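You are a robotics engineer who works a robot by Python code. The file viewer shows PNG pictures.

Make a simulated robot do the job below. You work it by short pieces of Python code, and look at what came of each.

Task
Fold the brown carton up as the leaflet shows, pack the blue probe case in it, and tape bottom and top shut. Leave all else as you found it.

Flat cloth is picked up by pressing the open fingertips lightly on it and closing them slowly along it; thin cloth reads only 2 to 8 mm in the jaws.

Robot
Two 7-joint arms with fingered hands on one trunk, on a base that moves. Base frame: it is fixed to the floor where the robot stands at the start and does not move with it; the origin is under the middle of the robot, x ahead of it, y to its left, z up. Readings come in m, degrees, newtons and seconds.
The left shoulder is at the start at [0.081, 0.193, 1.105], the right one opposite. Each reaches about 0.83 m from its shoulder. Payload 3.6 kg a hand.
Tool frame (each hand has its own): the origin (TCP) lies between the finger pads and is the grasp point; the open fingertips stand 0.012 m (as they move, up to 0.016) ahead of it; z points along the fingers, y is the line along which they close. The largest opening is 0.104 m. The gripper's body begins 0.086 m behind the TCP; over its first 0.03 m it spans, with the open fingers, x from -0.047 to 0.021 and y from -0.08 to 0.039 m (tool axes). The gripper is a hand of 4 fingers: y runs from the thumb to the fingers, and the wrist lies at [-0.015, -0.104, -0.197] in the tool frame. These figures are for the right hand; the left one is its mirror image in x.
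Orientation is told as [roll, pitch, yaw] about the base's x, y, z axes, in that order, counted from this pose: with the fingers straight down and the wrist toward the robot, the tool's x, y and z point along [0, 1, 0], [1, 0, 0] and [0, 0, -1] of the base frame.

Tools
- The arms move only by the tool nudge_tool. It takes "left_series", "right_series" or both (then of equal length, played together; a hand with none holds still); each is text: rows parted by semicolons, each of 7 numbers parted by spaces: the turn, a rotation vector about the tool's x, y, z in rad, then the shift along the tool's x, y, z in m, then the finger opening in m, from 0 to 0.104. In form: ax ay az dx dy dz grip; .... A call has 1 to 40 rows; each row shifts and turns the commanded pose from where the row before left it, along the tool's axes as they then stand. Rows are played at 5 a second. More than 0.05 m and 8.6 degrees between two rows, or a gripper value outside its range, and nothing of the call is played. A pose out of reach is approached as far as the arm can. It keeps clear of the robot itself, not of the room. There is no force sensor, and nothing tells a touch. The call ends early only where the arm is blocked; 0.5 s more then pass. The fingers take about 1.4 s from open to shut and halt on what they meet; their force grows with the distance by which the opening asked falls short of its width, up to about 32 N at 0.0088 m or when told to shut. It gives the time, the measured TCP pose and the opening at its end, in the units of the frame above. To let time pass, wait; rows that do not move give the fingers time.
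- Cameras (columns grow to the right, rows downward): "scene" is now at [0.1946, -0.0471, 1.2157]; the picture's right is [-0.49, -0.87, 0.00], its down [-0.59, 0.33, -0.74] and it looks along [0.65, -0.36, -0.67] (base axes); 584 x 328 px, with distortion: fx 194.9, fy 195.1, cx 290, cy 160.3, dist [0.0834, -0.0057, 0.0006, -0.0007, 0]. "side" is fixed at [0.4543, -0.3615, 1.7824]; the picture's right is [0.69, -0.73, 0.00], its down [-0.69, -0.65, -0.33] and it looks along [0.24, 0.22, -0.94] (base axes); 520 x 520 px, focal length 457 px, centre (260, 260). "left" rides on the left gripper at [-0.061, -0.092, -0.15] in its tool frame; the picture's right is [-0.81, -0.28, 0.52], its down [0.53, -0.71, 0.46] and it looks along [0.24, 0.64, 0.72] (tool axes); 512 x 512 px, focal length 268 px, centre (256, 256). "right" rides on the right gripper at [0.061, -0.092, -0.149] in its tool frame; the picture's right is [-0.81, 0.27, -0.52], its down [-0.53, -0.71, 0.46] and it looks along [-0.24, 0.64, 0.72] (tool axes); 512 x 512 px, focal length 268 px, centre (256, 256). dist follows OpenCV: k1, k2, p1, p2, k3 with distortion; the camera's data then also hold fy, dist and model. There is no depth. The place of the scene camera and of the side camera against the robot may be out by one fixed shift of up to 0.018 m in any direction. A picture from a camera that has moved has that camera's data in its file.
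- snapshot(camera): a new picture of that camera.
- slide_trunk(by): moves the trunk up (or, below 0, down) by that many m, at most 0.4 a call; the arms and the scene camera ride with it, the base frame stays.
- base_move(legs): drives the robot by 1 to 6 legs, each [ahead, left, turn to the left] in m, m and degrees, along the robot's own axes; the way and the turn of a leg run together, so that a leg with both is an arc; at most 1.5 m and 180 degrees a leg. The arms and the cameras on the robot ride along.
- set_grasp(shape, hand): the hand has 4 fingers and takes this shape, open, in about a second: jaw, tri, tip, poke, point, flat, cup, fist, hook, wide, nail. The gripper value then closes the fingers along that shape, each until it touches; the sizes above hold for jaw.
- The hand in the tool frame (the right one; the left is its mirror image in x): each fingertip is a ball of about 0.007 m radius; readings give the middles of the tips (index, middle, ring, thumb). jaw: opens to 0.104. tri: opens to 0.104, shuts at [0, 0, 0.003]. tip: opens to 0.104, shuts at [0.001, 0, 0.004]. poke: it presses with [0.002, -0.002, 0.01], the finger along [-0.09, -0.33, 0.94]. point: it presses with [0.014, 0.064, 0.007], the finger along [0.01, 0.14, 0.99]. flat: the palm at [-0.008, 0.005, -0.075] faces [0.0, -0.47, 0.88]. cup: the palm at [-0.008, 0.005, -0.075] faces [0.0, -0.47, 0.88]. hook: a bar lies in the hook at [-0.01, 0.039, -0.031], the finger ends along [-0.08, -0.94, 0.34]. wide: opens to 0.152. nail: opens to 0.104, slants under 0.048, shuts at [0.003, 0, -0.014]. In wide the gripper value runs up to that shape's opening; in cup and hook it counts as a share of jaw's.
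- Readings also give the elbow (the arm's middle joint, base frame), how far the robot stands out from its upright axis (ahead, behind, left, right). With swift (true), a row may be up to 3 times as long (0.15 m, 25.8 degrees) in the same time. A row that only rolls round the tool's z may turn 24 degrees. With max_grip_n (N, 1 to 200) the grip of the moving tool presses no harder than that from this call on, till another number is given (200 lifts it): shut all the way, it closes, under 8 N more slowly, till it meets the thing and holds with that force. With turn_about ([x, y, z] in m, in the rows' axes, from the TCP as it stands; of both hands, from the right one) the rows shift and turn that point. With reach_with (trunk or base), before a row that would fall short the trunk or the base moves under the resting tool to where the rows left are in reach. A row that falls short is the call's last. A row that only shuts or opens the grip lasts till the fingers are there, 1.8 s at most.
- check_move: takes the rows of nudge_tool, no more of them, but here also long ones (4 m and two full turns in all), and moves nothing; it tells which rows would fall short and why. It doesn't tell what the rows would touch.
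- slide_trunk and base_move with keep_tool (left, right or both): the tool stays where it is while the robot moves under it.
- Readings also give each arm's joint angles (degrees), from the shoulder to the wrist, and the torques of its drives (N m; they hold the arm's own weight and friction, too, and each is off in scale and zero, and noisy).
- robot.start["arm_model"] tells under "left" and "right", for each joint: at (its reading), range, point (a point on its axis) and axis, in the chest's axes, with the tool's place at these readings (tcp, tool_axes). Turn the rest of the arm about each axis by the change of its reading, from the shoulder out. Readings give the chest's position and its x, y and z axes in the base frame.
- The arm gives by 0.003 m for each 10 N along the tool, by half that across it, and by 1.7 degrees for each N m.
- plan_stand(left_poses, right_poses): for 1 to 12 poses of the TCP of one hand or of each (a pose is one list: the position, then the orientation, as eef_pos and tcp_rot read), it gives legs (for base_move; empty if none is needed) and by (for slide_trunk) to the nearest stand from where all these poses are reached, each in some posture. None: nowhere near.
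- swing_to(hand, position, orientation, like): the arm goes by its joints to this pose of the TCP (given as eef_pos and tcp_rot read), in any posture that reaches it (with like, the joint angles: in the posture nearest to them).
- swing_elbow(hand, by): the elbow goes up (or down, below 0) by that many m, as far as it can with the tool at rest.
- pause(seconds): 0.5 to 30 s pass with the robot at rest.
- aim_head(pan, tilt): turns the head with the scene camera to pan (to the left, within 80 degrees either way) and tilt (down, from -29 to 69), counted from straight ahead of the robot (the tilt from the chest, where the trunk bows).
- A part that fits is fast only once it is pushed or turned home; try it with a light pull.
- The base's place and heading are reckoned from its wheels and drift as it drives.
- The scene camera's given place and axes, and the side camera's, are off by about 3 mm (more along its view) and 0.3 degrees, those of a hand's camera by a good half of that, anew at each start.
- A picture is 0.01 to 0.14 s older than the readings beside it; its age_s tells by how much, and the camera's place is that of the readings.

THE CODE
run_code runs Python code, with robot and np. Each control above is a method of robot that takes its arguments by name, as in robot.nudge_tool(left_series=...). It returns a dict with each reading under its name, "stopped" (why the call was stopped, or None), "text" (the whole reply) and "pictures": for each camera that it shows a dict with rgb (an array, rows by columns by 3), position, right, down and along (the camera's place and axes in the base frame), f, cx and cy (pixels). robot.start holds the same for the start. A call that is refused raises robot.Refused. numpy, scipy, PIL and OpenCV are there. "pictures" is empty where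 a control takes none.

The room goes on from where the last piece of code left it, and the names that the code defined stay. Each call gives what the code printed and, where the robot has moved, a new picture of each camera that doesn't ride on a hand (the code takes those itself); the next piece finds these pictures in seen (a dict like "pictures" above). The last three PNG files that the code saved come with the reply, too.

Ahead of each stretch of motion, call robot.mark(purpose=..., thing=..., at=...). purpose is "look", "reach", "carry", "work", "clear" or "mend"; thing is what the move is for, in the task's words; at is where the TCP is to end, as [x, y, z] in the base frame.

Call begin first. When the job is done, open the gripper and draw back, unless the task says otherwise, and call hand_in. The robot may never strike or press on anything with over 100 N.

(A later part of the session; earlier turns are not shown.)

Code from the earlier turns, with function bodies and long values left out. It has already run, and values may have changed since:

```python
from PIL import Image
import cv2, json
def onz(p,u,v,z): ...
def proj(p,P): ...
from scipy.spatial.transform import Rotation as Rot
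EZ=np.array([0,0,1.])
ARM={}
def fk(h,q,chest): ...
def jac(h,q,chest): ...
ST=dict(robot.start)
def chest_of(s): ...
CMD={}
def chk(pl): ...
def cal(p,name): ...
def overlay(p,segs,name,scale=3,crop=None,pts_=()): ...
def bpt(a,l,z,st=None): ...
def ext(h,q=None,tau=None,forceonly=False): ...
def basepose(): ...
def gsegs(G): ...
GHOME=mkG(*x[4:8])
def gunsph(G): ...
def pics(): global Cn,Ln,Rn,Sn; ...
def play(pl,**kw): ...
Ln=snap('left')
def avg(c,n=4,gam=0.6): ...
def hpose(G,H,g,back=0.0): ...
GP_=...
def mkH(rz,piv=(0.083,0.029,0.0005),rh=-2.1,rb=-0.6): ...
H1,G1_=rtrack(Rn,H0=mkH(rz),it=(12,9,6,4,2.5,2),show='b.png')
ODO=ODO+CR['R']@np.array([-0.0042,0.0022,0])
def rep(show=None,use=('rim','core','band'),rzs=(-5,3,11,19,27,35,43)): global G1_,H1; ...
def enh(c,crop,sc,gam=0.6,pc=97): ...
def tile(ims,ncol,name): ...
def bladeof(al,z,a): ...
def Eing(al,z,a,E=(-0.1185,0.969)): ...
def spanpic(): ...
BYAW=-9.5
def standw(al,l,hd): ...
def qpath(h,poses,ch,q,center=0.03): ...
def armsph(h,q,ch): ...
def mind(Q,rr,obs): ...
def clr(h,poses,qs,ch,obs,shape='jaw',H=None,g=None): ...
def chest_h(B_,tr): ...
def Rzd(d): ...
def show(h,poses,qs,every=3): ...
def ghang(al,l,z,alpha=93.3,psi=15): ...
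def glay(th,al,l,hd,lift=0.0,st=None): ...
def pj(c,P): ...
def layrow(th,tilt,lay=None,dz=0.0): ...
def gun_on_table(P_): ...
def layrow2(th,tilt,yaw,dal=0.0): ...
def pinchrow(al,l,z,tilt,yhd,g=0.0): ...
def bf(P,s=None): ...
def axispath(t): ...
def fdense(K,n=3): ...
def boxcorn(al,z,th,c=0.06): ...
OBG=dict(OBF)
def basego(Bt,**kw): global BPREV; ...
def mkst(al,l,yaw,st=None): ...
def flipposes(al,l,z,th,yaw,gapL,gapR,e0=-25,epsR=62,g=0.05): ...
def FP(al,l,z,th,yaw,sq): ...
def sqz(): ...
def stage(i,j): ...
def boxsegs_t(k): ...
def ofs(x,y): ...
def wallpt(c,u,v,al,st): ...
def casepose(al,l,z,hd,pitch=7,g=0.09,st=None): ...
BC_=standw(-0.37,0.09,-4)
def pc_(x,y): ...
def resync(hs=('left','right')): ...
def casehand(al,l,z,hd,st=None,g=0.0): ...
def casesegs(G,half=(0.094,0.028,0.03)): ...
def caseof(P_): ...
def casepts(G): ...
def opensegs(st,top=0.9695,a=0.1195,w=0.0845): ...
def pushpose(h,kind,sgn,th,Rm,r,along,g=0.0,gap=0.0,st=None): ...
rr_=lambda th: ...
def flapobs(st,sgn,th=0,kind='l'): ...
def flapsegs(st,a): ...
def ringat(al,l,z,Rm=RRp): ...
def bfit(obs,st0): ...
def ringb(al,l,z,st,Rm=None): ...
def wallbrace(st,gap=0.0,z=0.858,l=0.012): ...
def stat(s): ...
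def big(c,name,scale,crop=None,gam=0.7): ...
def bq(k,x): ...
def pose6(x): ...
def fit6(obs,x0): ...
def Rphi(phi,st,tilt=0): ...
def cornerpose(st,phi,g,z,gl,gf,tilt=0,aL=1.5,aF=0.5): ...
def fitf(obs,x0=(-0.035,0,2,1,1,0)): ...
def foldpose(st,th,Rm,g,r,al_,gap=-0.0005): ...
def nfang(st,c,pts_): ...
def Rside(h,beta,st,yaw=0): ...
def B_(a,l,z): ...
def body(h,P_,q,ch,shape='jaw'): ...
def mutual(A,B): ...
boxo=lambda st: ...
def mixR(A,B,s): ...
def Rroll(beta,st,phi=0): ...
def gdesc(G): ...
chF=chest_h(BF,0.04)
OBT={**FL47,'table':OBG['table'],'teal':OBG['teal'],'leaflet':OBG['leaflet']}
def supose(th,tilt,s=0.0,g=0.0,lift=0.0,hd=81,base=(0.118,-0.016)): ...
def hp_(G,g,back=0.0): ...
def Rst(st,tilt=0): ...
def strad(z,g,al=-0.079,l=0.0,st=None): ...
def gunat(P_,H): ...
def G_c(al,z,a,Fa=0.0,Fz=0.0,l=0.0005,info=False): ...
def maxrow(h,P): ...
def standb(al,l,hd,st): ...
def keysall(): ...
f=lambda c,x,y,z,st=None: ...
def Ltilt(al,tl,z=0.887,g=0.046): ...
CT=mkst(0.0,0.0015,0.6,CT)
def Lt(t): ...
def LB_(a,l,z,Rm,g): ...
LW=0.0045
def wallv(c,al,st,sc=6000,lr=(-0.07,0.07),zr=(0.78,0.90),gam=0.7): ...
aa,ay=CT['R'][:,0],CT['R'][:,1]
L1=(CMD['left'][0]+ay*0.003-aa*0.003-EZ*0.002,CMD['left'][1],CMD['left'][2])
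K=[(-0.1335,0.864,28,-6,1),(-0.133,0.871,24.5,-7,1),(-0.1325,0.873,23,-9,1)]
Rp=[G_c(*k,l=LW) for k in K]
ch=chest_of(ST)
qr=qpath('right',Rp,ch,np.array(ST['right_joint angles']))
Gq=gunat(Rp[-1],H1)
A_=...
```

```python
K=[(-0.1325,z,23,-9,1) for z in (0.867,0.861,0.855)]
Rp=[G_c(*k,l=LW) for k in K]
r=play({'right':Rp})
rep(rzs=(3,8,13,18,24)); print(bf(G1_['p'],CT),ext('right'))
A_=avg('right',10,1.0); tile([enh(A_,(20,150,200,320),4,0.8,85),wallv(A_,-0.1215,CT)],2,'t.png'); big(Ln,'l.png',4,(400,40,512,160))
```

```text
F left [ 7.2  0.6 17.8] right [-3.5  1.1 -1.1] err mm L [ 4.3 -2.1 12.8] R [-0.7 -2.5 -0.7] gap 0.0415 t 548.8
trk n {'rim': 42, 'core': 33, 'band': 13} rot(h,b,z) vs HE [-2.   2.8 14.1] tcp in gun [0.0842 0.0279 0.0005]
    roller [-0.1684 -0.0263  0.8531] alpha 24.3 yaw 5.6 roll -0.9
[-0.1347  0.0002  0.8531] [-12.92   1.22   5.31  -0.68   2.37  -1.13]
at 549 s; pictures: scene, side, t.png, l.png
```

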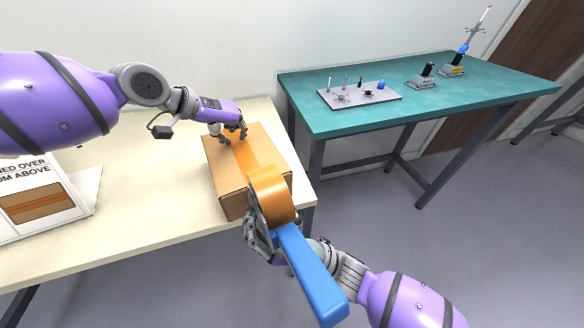

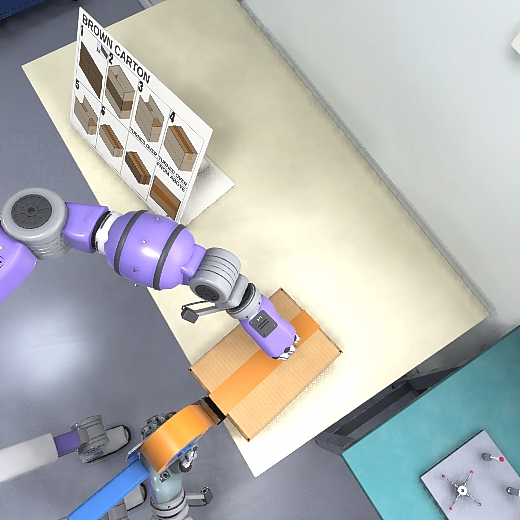

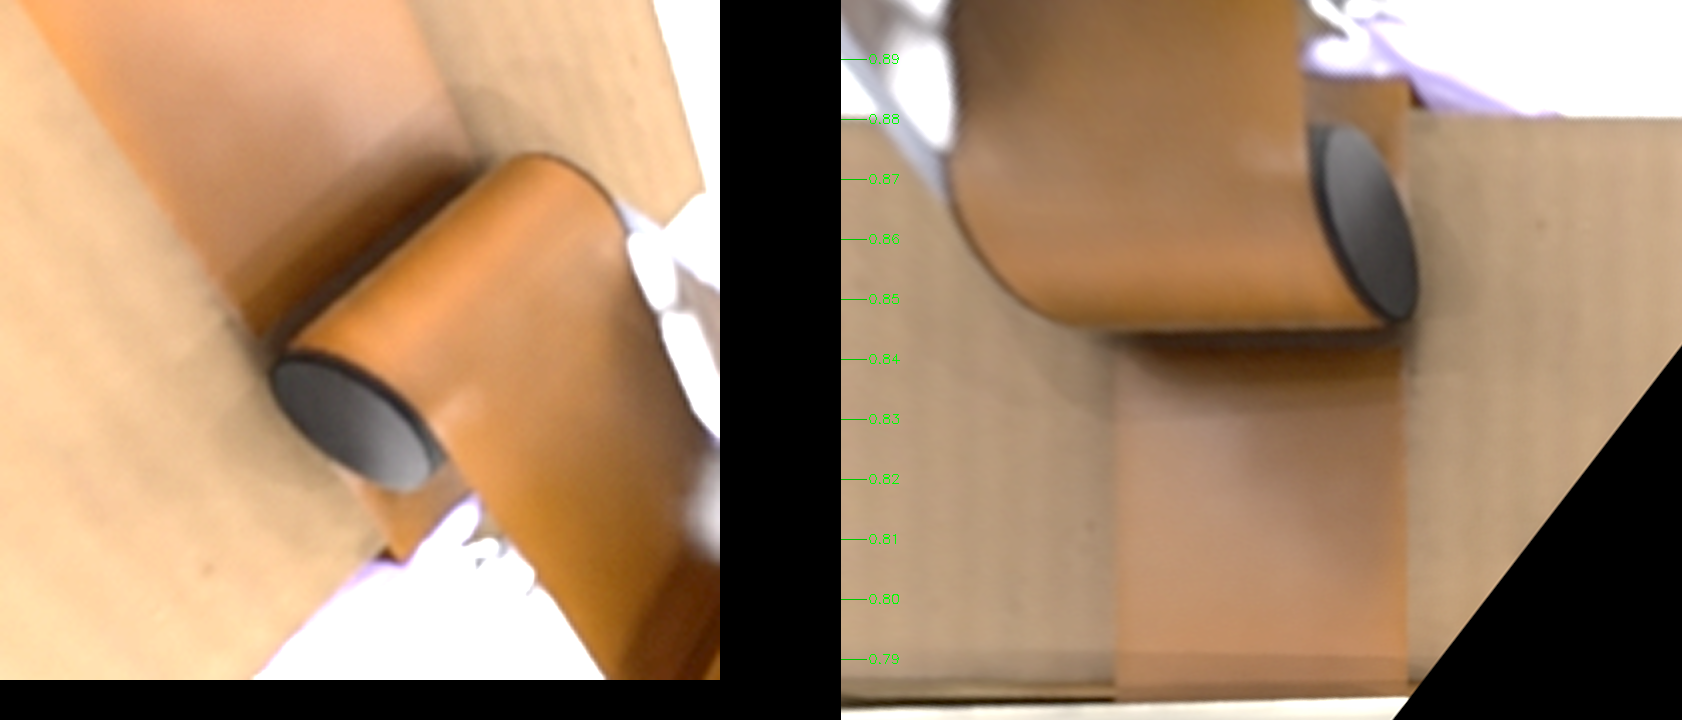

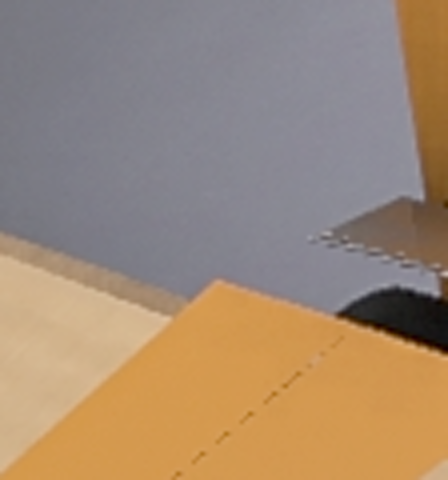

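```python
r=play({'right':[G_c(-0.1325,0.849,23,-9,1,l=LW)]})
GP_['d0']=9.4
K=[(-0.1355,0.846,25.5,-2.5,1),(-0.137,0.840,31,0,1),(-0.137,0.834,37,0,1),(-0.137,0.829,43,0,1),(-0.1365,0.8255,48.5,0,1),(-0.135,0.823,52.5,-1,0.5)]
Rp=[G_c(*k,l=LW) for k in K]; print(maxrow('right',Rp),[Eing(k[0],k[1],k[2],(-0.122,0.886))[3] for k in K])
robot.mark(purpose='work',thing='tape on the carton top: cut',at=Rp[-1][0].tolist())
if maxrow('right',Rp)[0]<8.5 and chk({'right':Rp}):
    r=play({'right':Rp})
    rep(rzs=(3,8,13,18,24)); print(bf(G1_['p'],CT),ext('right'))
    A_=avg('right',10,1.0); tile([enh(A_,(20,150,220,340),4,0.8,85),wallv(A_,-0.1215,CT)],2,'t.png'); overlay(Rn,gsegs(G1_),'r.png',scale=2)
```

```text
(np.float64(7.77620159366455), np.float64(0.008142838564176623)) [np.float64(0.0471), np.float64(0.0407), np.float64(0.0319), np.float64(0.0232), np.float64(0.0155), np.float64(0.0095)]
check 6 rows: every row is in reach
right fingertips at the last pose, as now bent (base frame): [[0.381, -0.255, 0.9], [0.376, -0.254, 0.916], [0.369, -0.253, 0.932], [0.374, -0.316, 0.91]]
F left [ 8.1 -0.6 18.6] right [-3.8  0.2 -2. ] err mm L [ 5.5 -2.3 14.2] R [-0.4 -3.7  0. ] gap 0.0417 t 551.1
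trk n {'rim': 39, 'core': 35, 'band': 10} rot(h,b,z) vs HE [-3.   3.7  7.1] tcp in gun [ 0.086   0.027  -0.0013]
    roller [-0.1678 -0.0247  0.8242] alpha 50.9 yaw 5.6 roll -0.1
[-0.134   0.0017  0.8242] [-11.01   3.12   2.38  -0.27   1.08  -2.4 ]
at 551 s; pictures: scene, side, t.png, r.png
```

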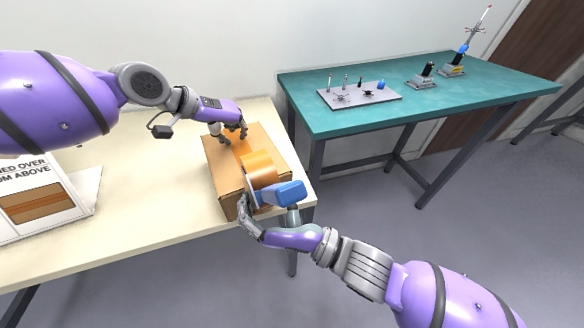

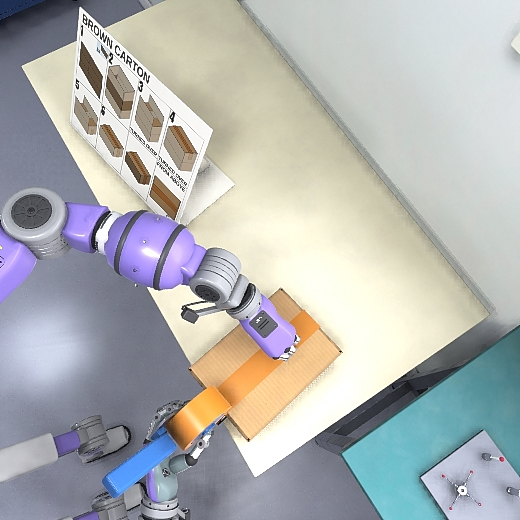

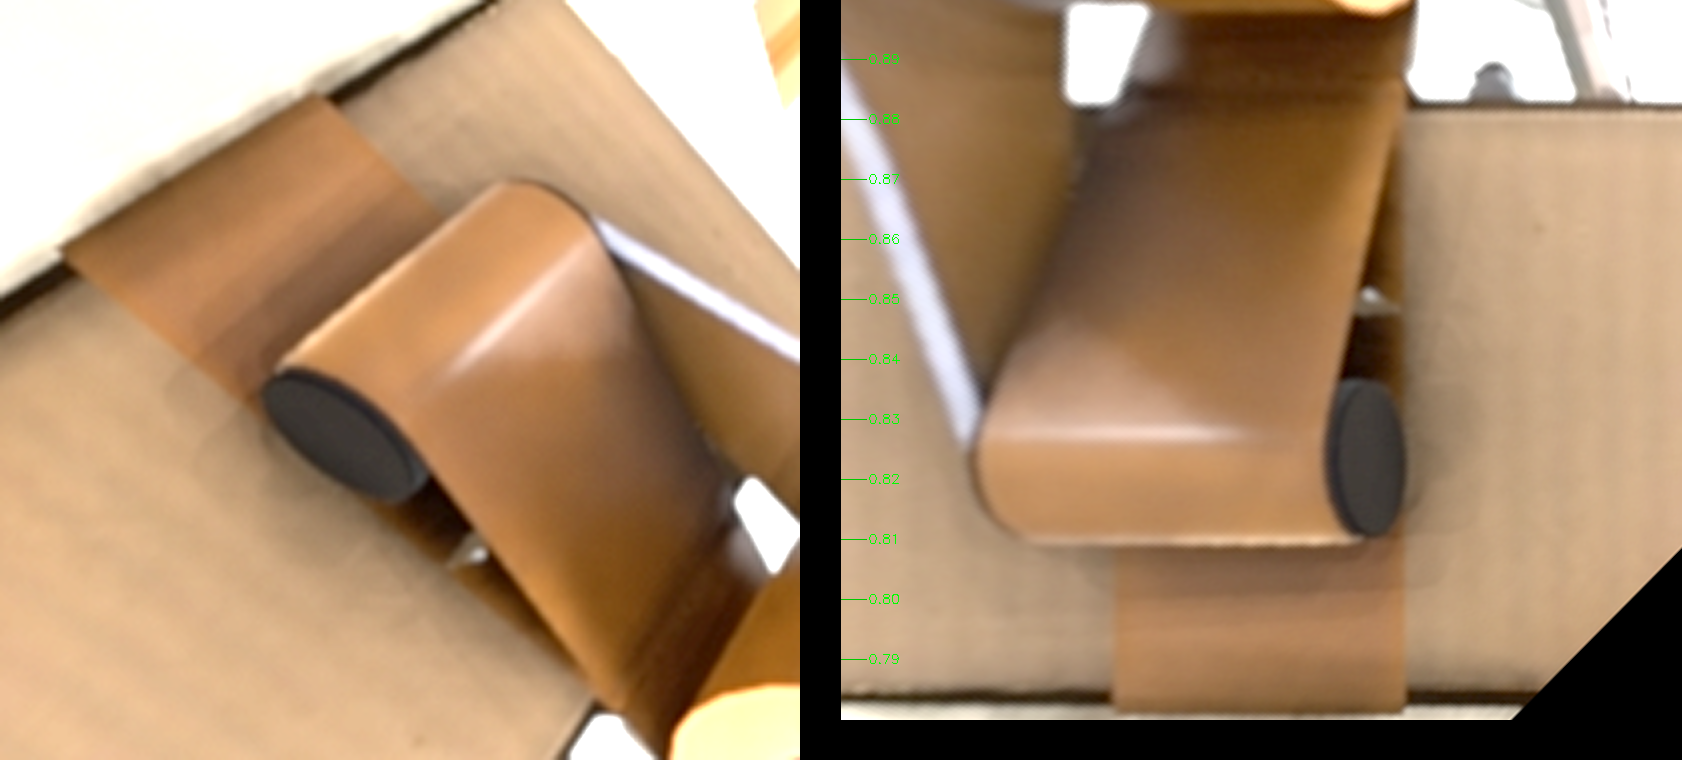

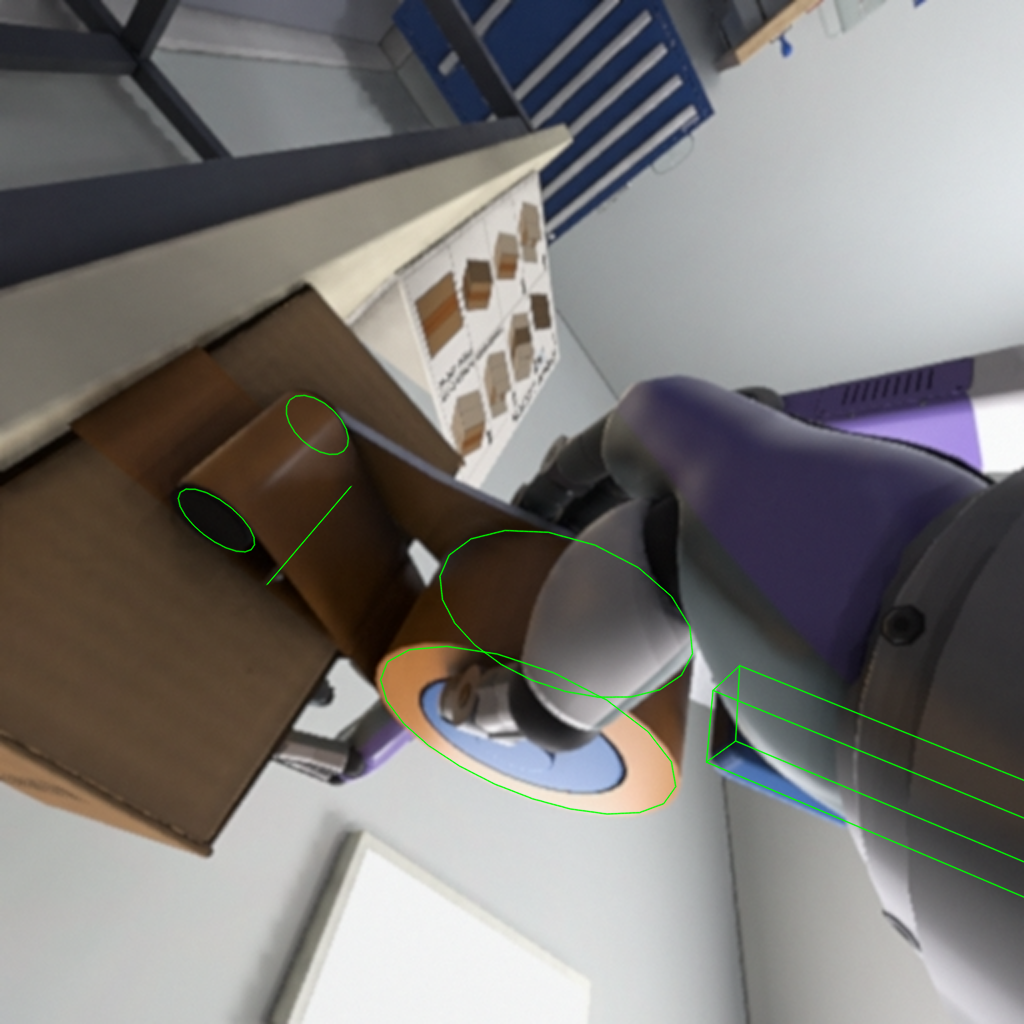

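```python
Image.fromarray(spanpic()).save('t.png'); print(bladeof(-0.134,0.8242,50.9),Eing(-0.134,0.8242,50.9,(-0.122,0.883)))
```

```text
(np.float64(-0.12292845885961483), np.float64(0.8487894484845993)) (np.float64(0.0381), np.float64(0.0464), 'roll', np.float64(0.0138), 'band', np.float64(0.0005))
at 551 s; pictures: t.png
```

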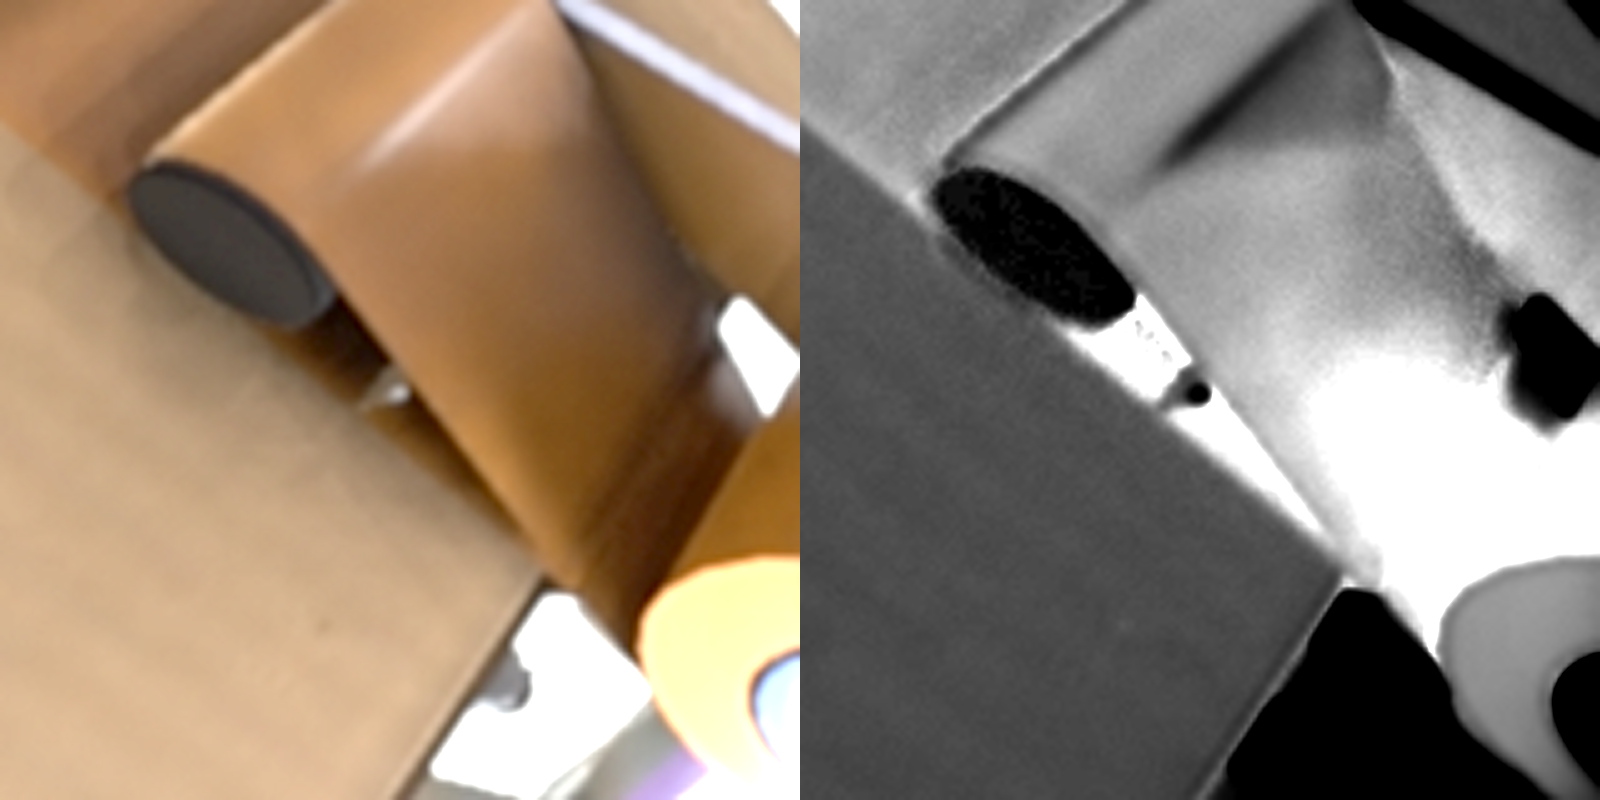

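```python
Rp=[G_c(*k,l=LW) for k in [(-0.1345,0.820,54,-2.5,0.5),(-0.1345,0.815,55,-3,0.5)]]
print(bf(CMD['right'][0],CT),[bf(p[0],CT) for p in Rp])
r=play({'right':Rp})
rep(rzs=(-2,3,8,13,18)); print(bf(G1_['p'],CT),ext('right'))
Image.fromarray(spanpic()).save('t.png')
```

```text
[-0.1667  0.0042  0.9079] [array([-0.1635,  0.0042,  0.9056]), array([-0.1619,  0.0042,  0.9011])]
F left [ 6.7 -1.  17.8] right [-12.8  -2.6   7.2] err mm L [ 2.6 -3.  12.9] R [-5.4 -2.6  4.9] gap 0.0415 t 552.0
trk n {'rim': 40, 'core': 35, 'band': 11} rot(h,b,z) vs HE [-2.5  3.   7.5] tcp in gun [0.0852 0.0263 0.0001]
    roller [-0.1668 -0.0247  0.8238] alpha 50.2 yaw 5.7 roll -0.3
[-0.133   0.0017  0.8238] [-17.62   3.28   7.94   0.4    0.06  -2.75]
at 552 s; pictures: scene, side, t.png
```

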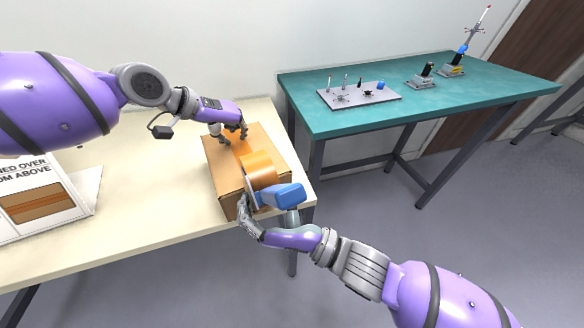

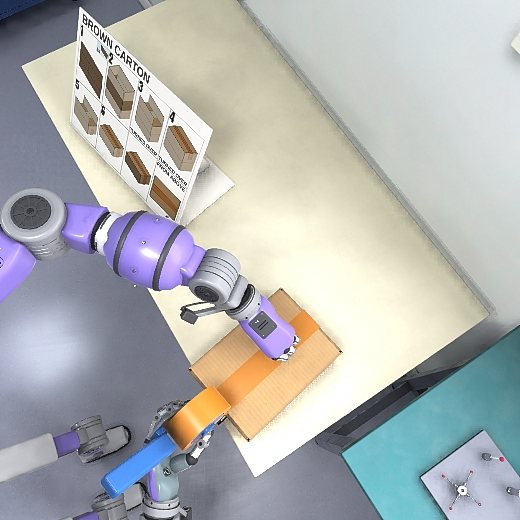

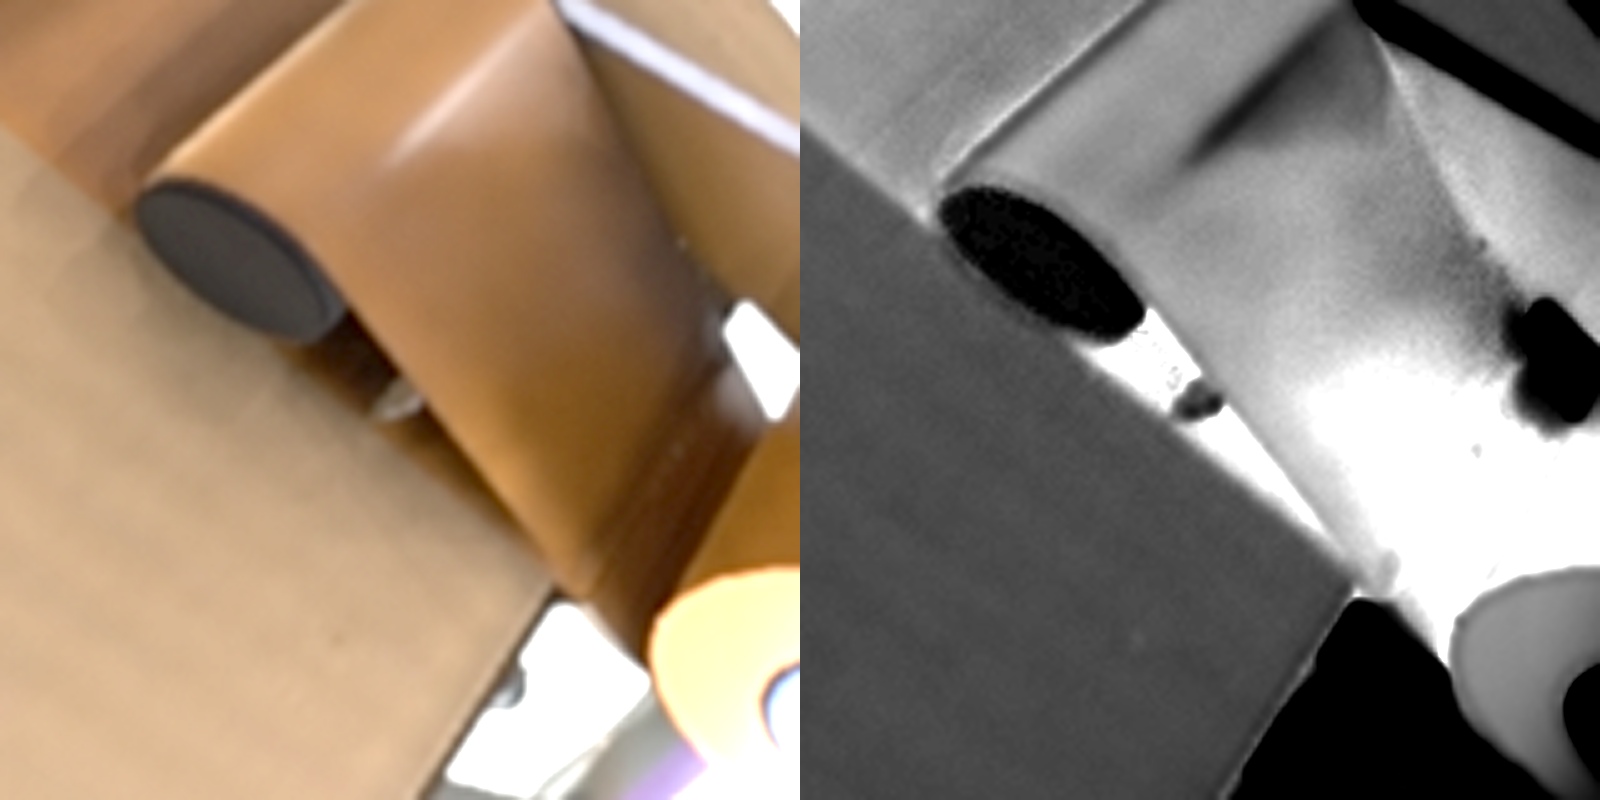

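```python
def pin_(al,z,a):
    Rm=G_c(-0.1345,0.815,a,-3,0.5,l=LW)[1]; return (bpt(al,0.0042,z,CT),Rm,0.0)
r=play({'right':[pin_(-0.1655,0.898,55.5),pin_(-0.165,0.8935,56.5)]})
rep(rzs=(-2,3,8,13,18)); print(bf(G1_['p'],CT),ext('right'))
Image.fromarray(spanpic()).save('t.png'); big(avg('scene',4,0.8),'c.png',8,(205,140,315,250),1.0)
```

```text
F left [ 5.6 -0.7 17.2] right [-17.3  -4.1   9.7] err mm L [ 2.  -2.7 12.9] R [-4.  -1.1  5.2] gap 0.0411 t 552.8
trk n {'rim': 41, 'core': 32, 'band': 10} rot(h,b,z) vs HE [-2.1  2.4  4.4] tcp in gun [0.0833 0.0264 0.0002]
    roller [-0.1669 -0.0244  0.8192] alpha 48.1 yaw 5.9 roll -1.1
[-0.133   0.0019  0.8192] [-17.79   2.04   8.12   0.3   -0.5   -1.43]
at 553 s; pictures: scene, side, t.png, c.png
```

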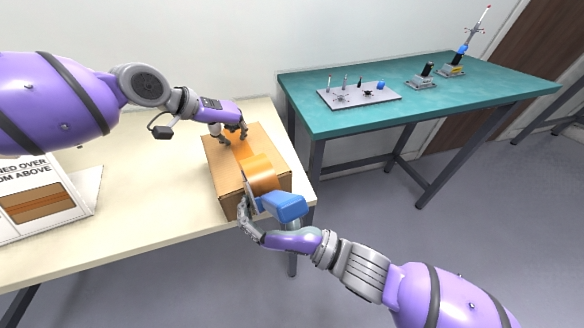

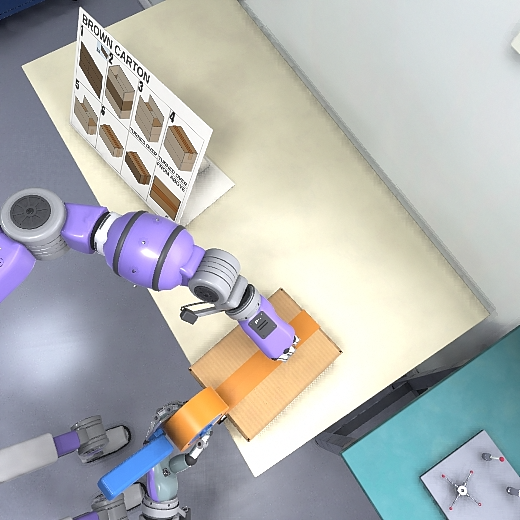

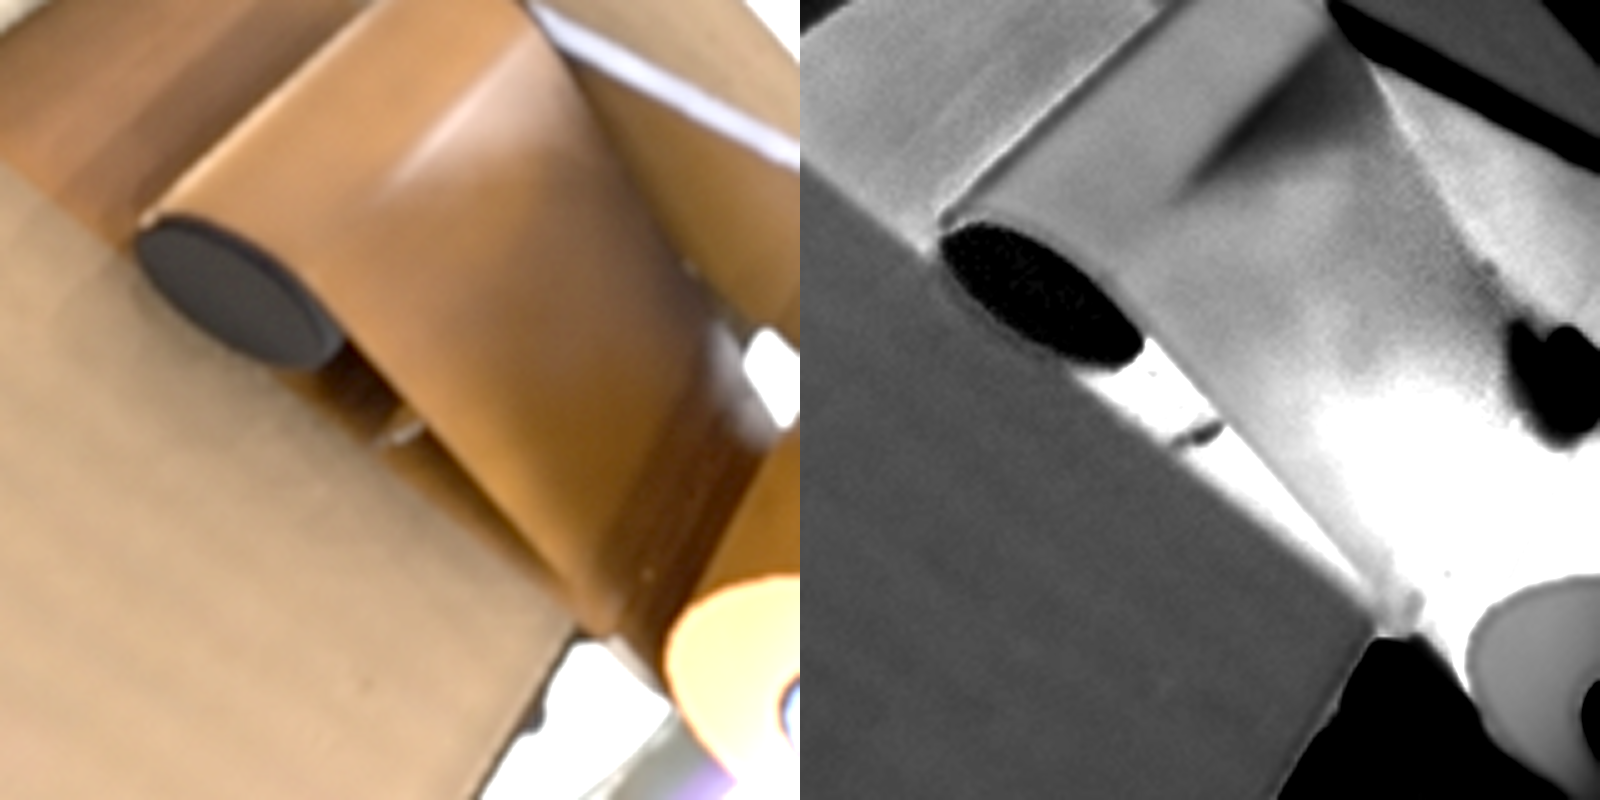

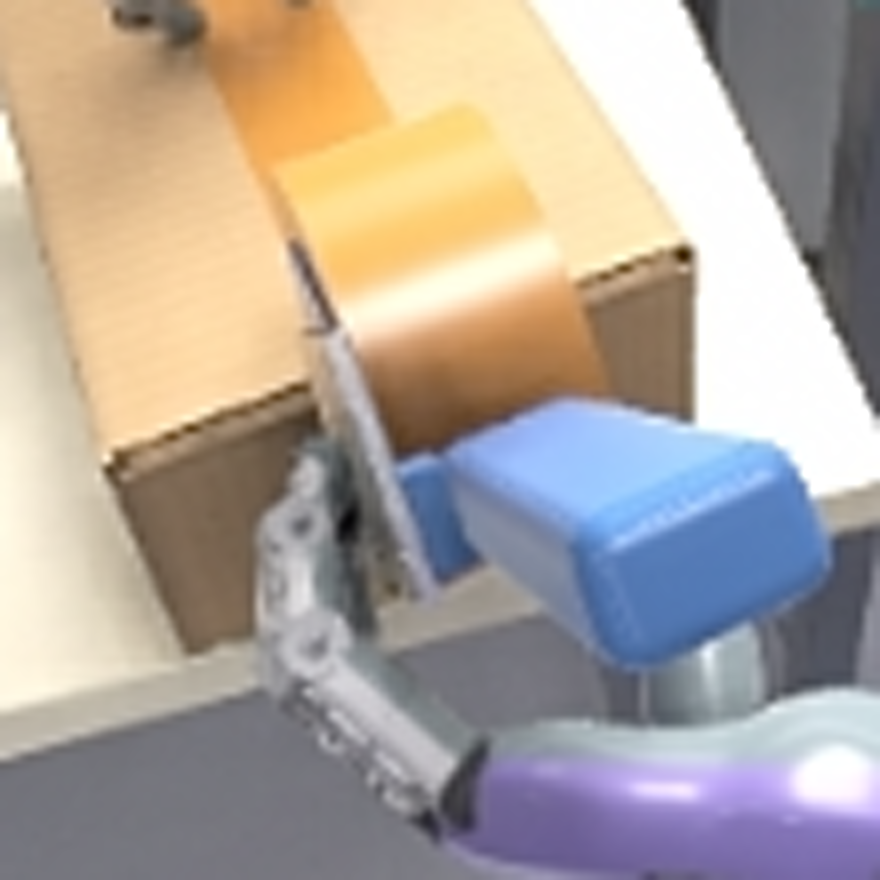

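```python
r=play({'right':[pin_(-0.171,0.900,54.5),pin_(-0.180,0.902,53)]})
rep(rzs=(-7,-2,3,8,13)); print(bf(G1_['p'],CT),ext('right'))
Image.fromarray(spanpic()).save('t.png')
A_=avg('right',10,1.0); Image.fromarray(wallv(A_,-0.1215,CT)).save('w.png')
```

```text
F left [ 3.6  0.6 20. ] right [ 1.6  2.3 -2.1] err mm L [ 3.  -2.7 12.6] R [ 1.6 -3.5 -0.5] gap 0.0413 t 553.6
trk n {'rim': 41, 'core': 35, 'band': 14} rot(h,b,z) vs HE [-2.9  4.   4.2] tcp in gun [ 0.0857  0.0275 -0.0003]
    roller [-0.1718 -0.0255  0.8213] alpha 45.4 yaw 6.1 roll 0.1
[-0.138   0.0013  0.8213] [-4.33  5.11  0.52  0.04  0.66 -2.58]
at 554 s; pictures: scene, side, t.png, w.png
```

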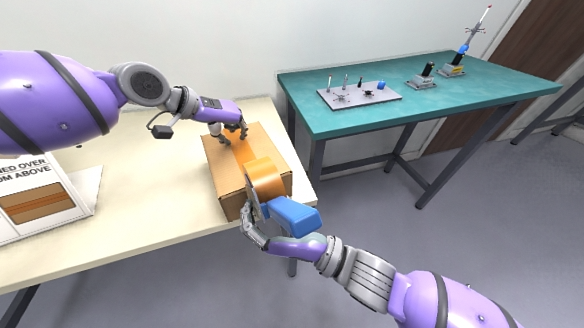

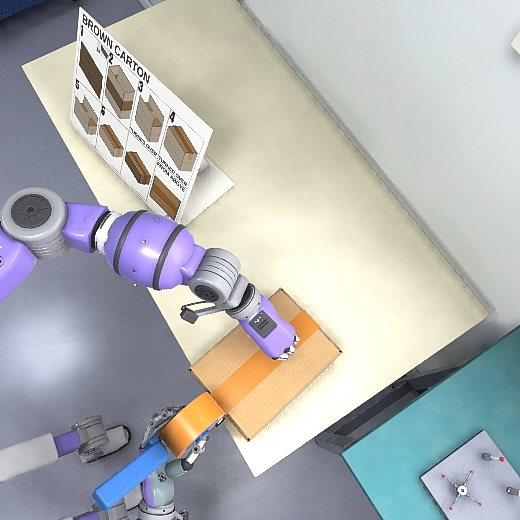

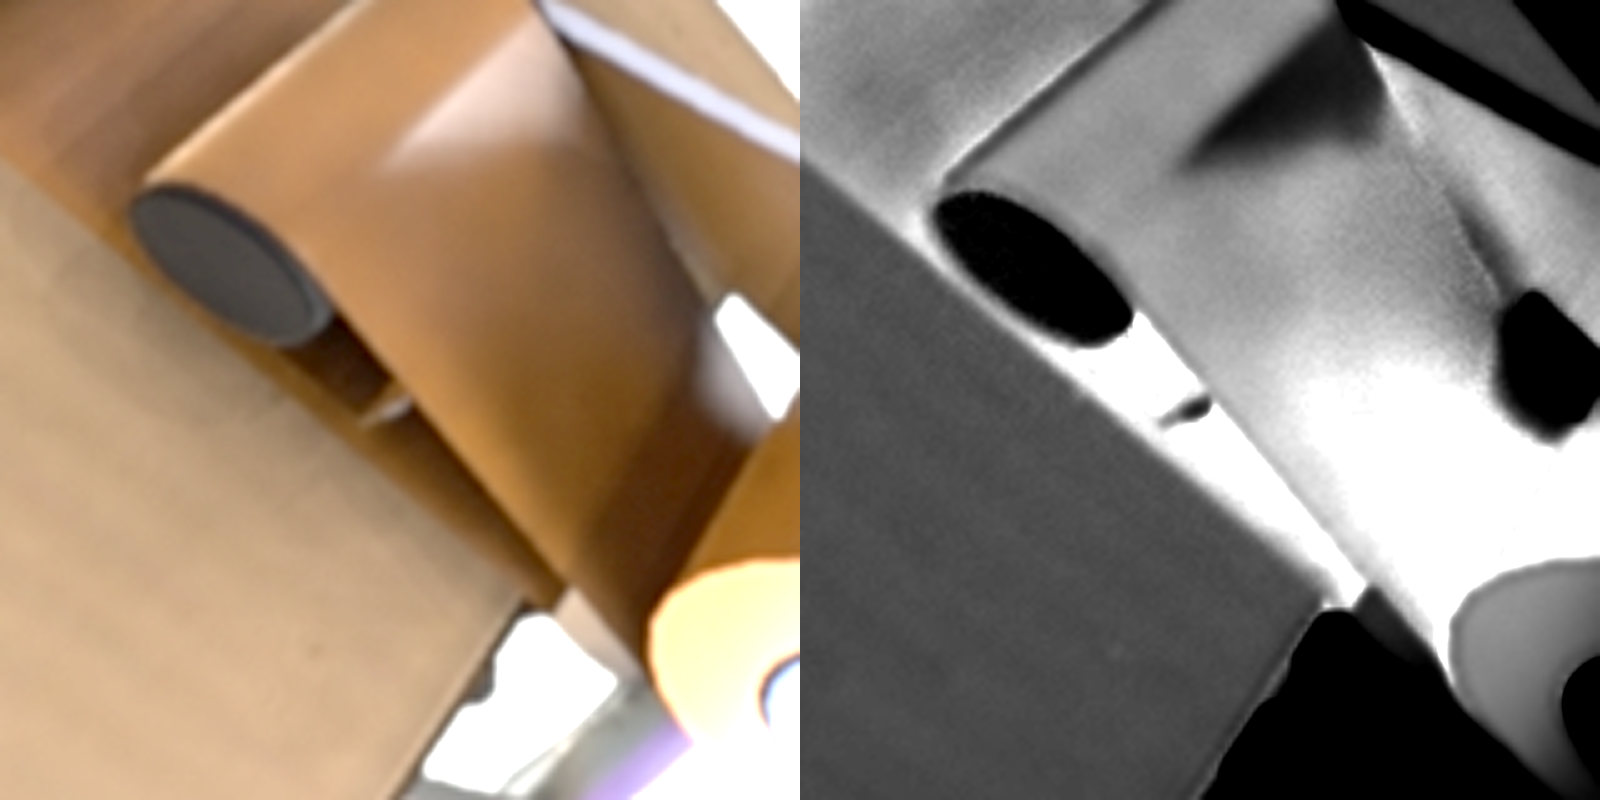

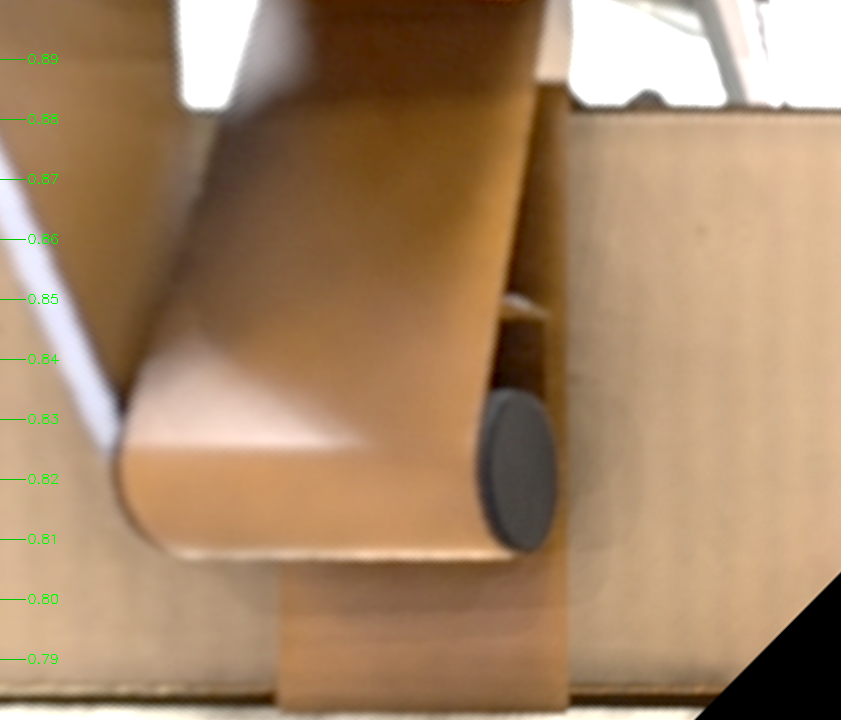

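```python
def ikj3(h,p,Rm,ch,q0,j3):
    q=np.array(q0,float); rg=ARM[h]['rng']; idx=[0,1,3,4,5,6]
    for k in range(80):
        q[2]+=np.clip(j3-q[2],-4,4)
        J,pp,RR,pt=jac(h,q,ch); e=np.r_[p-pp,0.3*Rot.from_matrix(Rm@RR.T).as_rotvec()]; J=J.copy(); J[3:]*=0.3; J=J[:,idx]
        dq=J.T@np.linalg.solve(J@J.T+1e-4*np.eye(6),e); n=np.abs(dq).max()
        if n>0.3: dq*=0.3/n
        q[idx]=np.clip(q[idx]+np.degrees(dq),rg[idx,0],rg[idx,1])
    pp,RR,pt,_=fk(h,q,ch); err=np.linalg.norm(p-pp)+0.3*np.linalg.norm(Rot.from_matrix(Rm@RR.T).as_rotvec())
    return q,err,np.minimum(q-rg[:,0],rg[:,1]-q).min(),pt
qpick=np.array([97.2,54.8,-85.7,104.4,46.2,-51.4,59.9])
LB=np.array([0.002,0.002,0.001])
print('pick',mind(*body('left',supose(0,7)[1],qpick,chF,'tip'),{'l':OBG['leaflet']}))
for sb in [(-0.385,0.105,-4),(-0.37,0.05,0),(-0.37,0.0,3),(-0.37,-0.03,8)]:
    chS=chest_h(standw(*sb),0.04)
    for tilt in (-10,-22,-34):
        P_=supose(0,tilt,hd=95,base=(0.278,0.078))[1]; row=[]
        for j3 in (-65,-80,-95):
            q=ikj3('left',P_[0],P_[1],chS,qpick,j3); row.append((mind(*body('left',P_,q[0],chS,'tip'),{'l':OBG['leaflet']})['l'],int(q[2]) if q[1]<0.002 else 'X'))
        print(sb,tilt,row,np.round(bf(q[3][5]),2),np.round(bf(q[3][3]),2))
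```

```text
pick {'l': 0.009}
(-0.385, 0.105, -4) -10 [(-0.027, 48), (-0.024, 53), (-0.022, 52)] [0.18 0.33 1.01] [-0.05  0.47  1.09]
(-0.385, 0.105, -4) -22 [(-0.017, 40), (-0.018, 43), (-0.016, 47)] [0.19 0.29 1.  ] [-0.04  0.45  1.08]
(-0.385, 0.105, -4) -34 [(-0.011, 33), (-0.011, 35), (-0.008, 38)] [0.19 0.25 0.98] [-0.02  0.42  1.07]
(-0.37, 0.05, 0) -10 [(-0.022, 52), (-0.019, 57), (-0.019, 52)] [0.18 0.33 1.01] [-0.07  0.44  1.09]
(-0.37, 0.05, 0) -22 [(-0.008, 44), (-0.009, 47), (-0.007, 51)] [0.19 0.29 1.  ] [-0.05  0.42  1.08]
(-0.37, 0.05, 0) -34 [(0.0, 36), (0.0, 39), (0.003, 42)] [0.19 0.25 0.98] [-0.04  0.4   1.07]
(-0.37, 0.0, 3) -10 [(-0.014, 57), (-0.013, 62), (-0.013, 52)] [0.18 0.33 1.01] [-0.08  0.4   1.09]
(-0.37, 0.0, 3) -22 [(0.005, 49), (0.004, 53), (0.006, 52)] [0.19 0.29 1.  ] [-0.07  0.39  1.08]
(-0.37, 0.0, 3) -34 [(0.018, 43), (0.018, 45), (0.02, 48)] [0.19 0.25 0.98] [-0.06  0.37  1.07]
(-0.37, -0.03, 8) -10 [(-0.006, 56), (-0.007, 56), (-0.008, 52)] [0.18 0.33 1.01] [-0.09  0.37  1.09]
(-0.37, -0.03, 8) -22 [(0.017, 54), (0.016, 55), (0.017, 52)] [0.19 0.29 1.  ] [-0.08  0.35  1.08]
(-0.37, -0.03, 8) -34 [(0.035, 48), (0.034, 50), (0.036, 51)] [0.19 0.25 0.98] [-0.07  0.33  1.07]
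at 554 s; pictures: none, as the robot has not moved
```

```python
print('BC_',bf(np.r_[BC_[:2],0]),BC_[2]-BYAW,'now',bf(np.r_[basepose()[:2],0]),basepose()[2]-BYAW)
S0=dict(cal(robot.start['pictures']['side'],'side')); overlay(S0,gsegs(GHOME),'s.png',scale=4,crop=(240,120,400,280))
HR=mkH(5,piv=GP_['piv'],rh=-2.6,rb=3.5)
OBT={'box':(np.r_[CT['p'][:2],0.8335],CT['R'],np.array([0.124,0.088,0.0535])),'table':OBG['table'],'teal':OBG['teal'],'leaflet':OBG['leaflet']}
for sb in [(-0.37,-0.02,6),(-0.37,-0.03,10),(-0.36,-0.02,8)]:
  chS=chest_h(standw(*sb),0.04)
  for th in (62,):
    Gt=glay(th,0.275,0.04,95,0.003)
    PR=[hpose(ghang(0.2,0.02,0.93,84,8),HR,0.05),hpose(Gt,HR,0.05),hpose(Gt,HR,0.085),hpose(Gt,HR,0.085,0.04),hpose(Gt,HR,0.085,0.09)]
    q=qpath('right',PR,chS,np.array([92,50,-67,114,63,-38,-59.])); print(sb,th,[int(x[2]) if x[1]<0.002 else 'X' for x in q],np.round(q[1][0]),clr('right',PR,q,chS,OBT))
    PL_=[supose(t,tl,hd=95,base=(0.275,0.04),s=s)[1] for t,tl,s in((th,12,0),(40,5,0.01),(20,-12,0.025),(8,-24,0.034),(0,-30,0.038))]
    ql=[ikj3('left',P_[0],P_[1],chS,qpick,-80) for P_ in PL_]; print('   L',[int(x[2]) if x[1]<0.002 else 'X' for x in ql],[mind(*body('left',P_,x[0],chS,'tip'),{'l':OBG['leaflet']})['l'] for P_,x in zip(PL_,ql)],'mut',round(mutual(body('left',PL_[0],ql[0][0],chS,'tip'),body('right',PR[2],q[2][0],chS)),3),bf(PL_[0][0]),bf(PL_[-1][0]))
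```

```text
BC_ [-0.37  0.09  0.  ] -4.0 now [-0.6273  0.0794  0.    ] -14.899999999999999
(-0.37, -0.02, 6) 62 [24, 43, 42, 44, 36] [ 90.  20. -71.  86.  30. -54. -61.] {('hand', 'box'): (0.053, 3), ('arm', 'teal'): (0.059, 3)}
   L [46, 49, 49, 49, 50] [0.143, 0.096, 0.046, 0.029, 0.025] mut 0.117 [0.2994 0.1448 1.0487] [0.2811 0.3536 0.8115]
(-0.37, -0.03, 10) 62 [21, 47, 46, 45, 34] [ 89.  24. -70.  89.  28. -55. -59.] {('hand', 'box'): (0.053, 3), ('arm', 'teal'): (0.059, 3)}
   L [46, 50, 51, 51, 51] [0.151, 0.1, 0.05, 0.035, 0.033] mut 0.117 [0.2994 0.1448 1.0487] [0.2811 0.3536 0.8115]
(-0.36, -0.02, 8) 62 [20, 46, 46, 43, 33] [ 88.  24. -70.  91.  28. -56. -59.] {('hand', 'box'): (0.053, 3), ('arm', 'teal'): (0.057, 3)}
   L [46, 49, 49, 48, 49] [0.141, 0.095, 0.044, 0.028, 0.023] mut 0.117 [0.2994 0.1448 1.0487] [0.2811 0.3536 0.8115]
at 554 s; pictures: s.png
```

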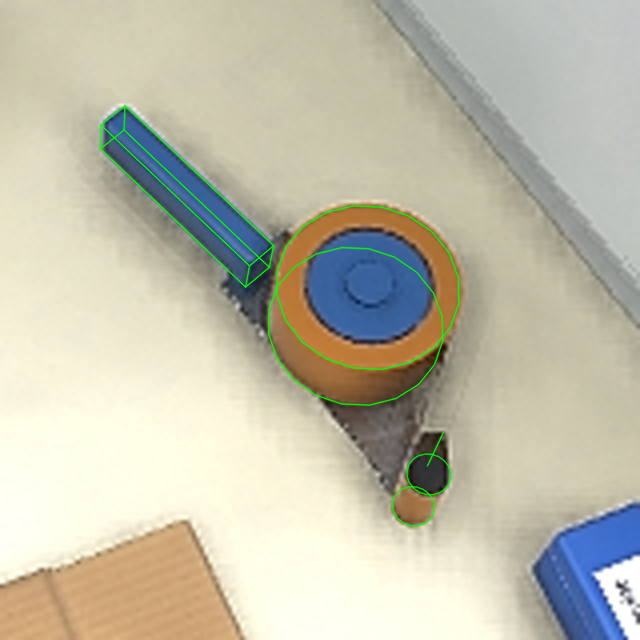

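```python
pics(); print(ODO, ST['stands out'] if 'stands out' in ST else None)
big(Sn,'s.png',5,(0,390,200,520),0.9); big(Cn,'c.png',3,(180,130,440,328),0.8)
```

```text
[-0.0028  0.0104  0.    ] [0.668, 0.267, 0.439, 0.462]
at 554 s; pictures: s.png, c.png
```

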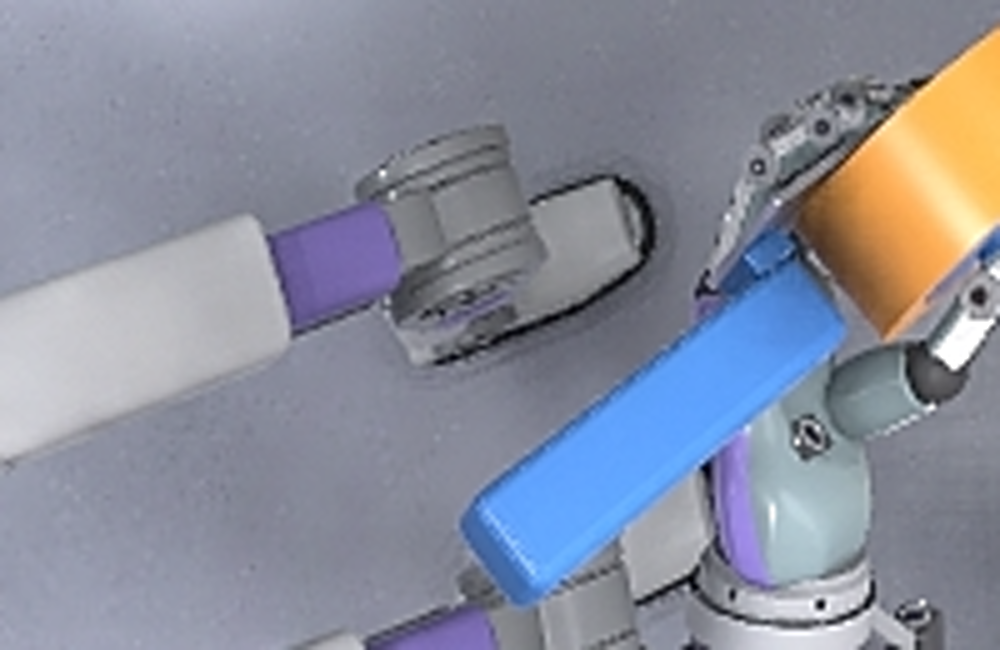

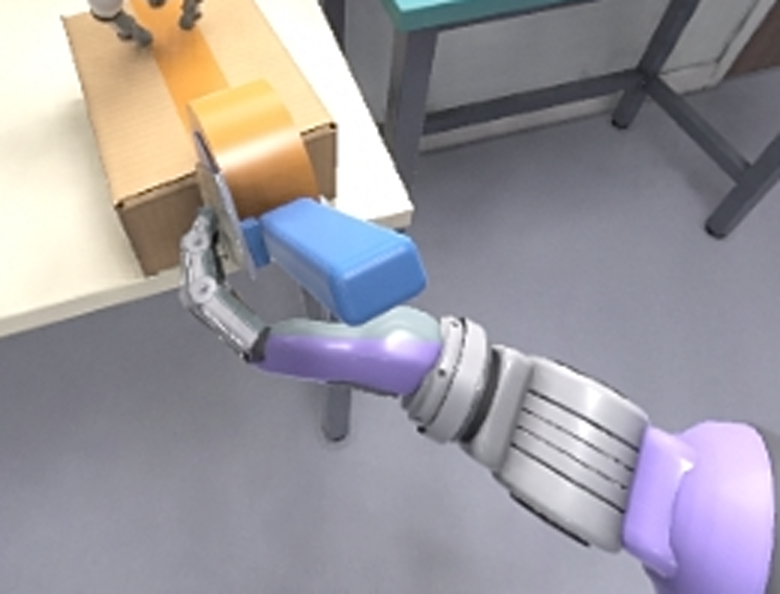

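```python
Bp=basepose(); Rb=Rzd(Bp[2]); rel=lambda P:np.round(Rb.T@(P-np.r_[Bp[:2],0]),3)
print('toe',rel(onz(Sn,131,433,0.02)),'heel',rel(onz(Sn,84,458,0.02)))
for z in (0.35,0.42,0.5): print(z,'knee front',rel(onz(Sn,106,430,z)),'outer',rel(onz(Sn,95,416,z)),'inner',rel(onz(Sn,95,452,z)))
print('leg foot',bf(onz(Cn,180+335/3,130+432/3,0.0)),'teal foot',bf(onz(Cn,180+716/3,130+230/3,0.0)))
```

```text
toe [0.098 0.106 0.02 ] heel [-0.081  0.091  0.02 ]
0.35 knee front [0.117 0.118 0.35 ] outer [0.098 0.167 0.35 ] inner [0.071 0.072 0.35 ]
0.42 knee front [0.138 0.111 0.42 ] outer [0.12  0.158 0.42 ] inner [0.094 0.068 0.42 ]
0.5 knee front [0.162 0.102 0.5  ] outer [0.145 0.147 0.5  ] inner [0.121 0.062 0.5  ]
leg foot [-0.1219 -0.1279  0.    ] teal foot [-0.0358 -1.1235  0.    ]
at 554 s; pictures: none, as the robot has not moved
```

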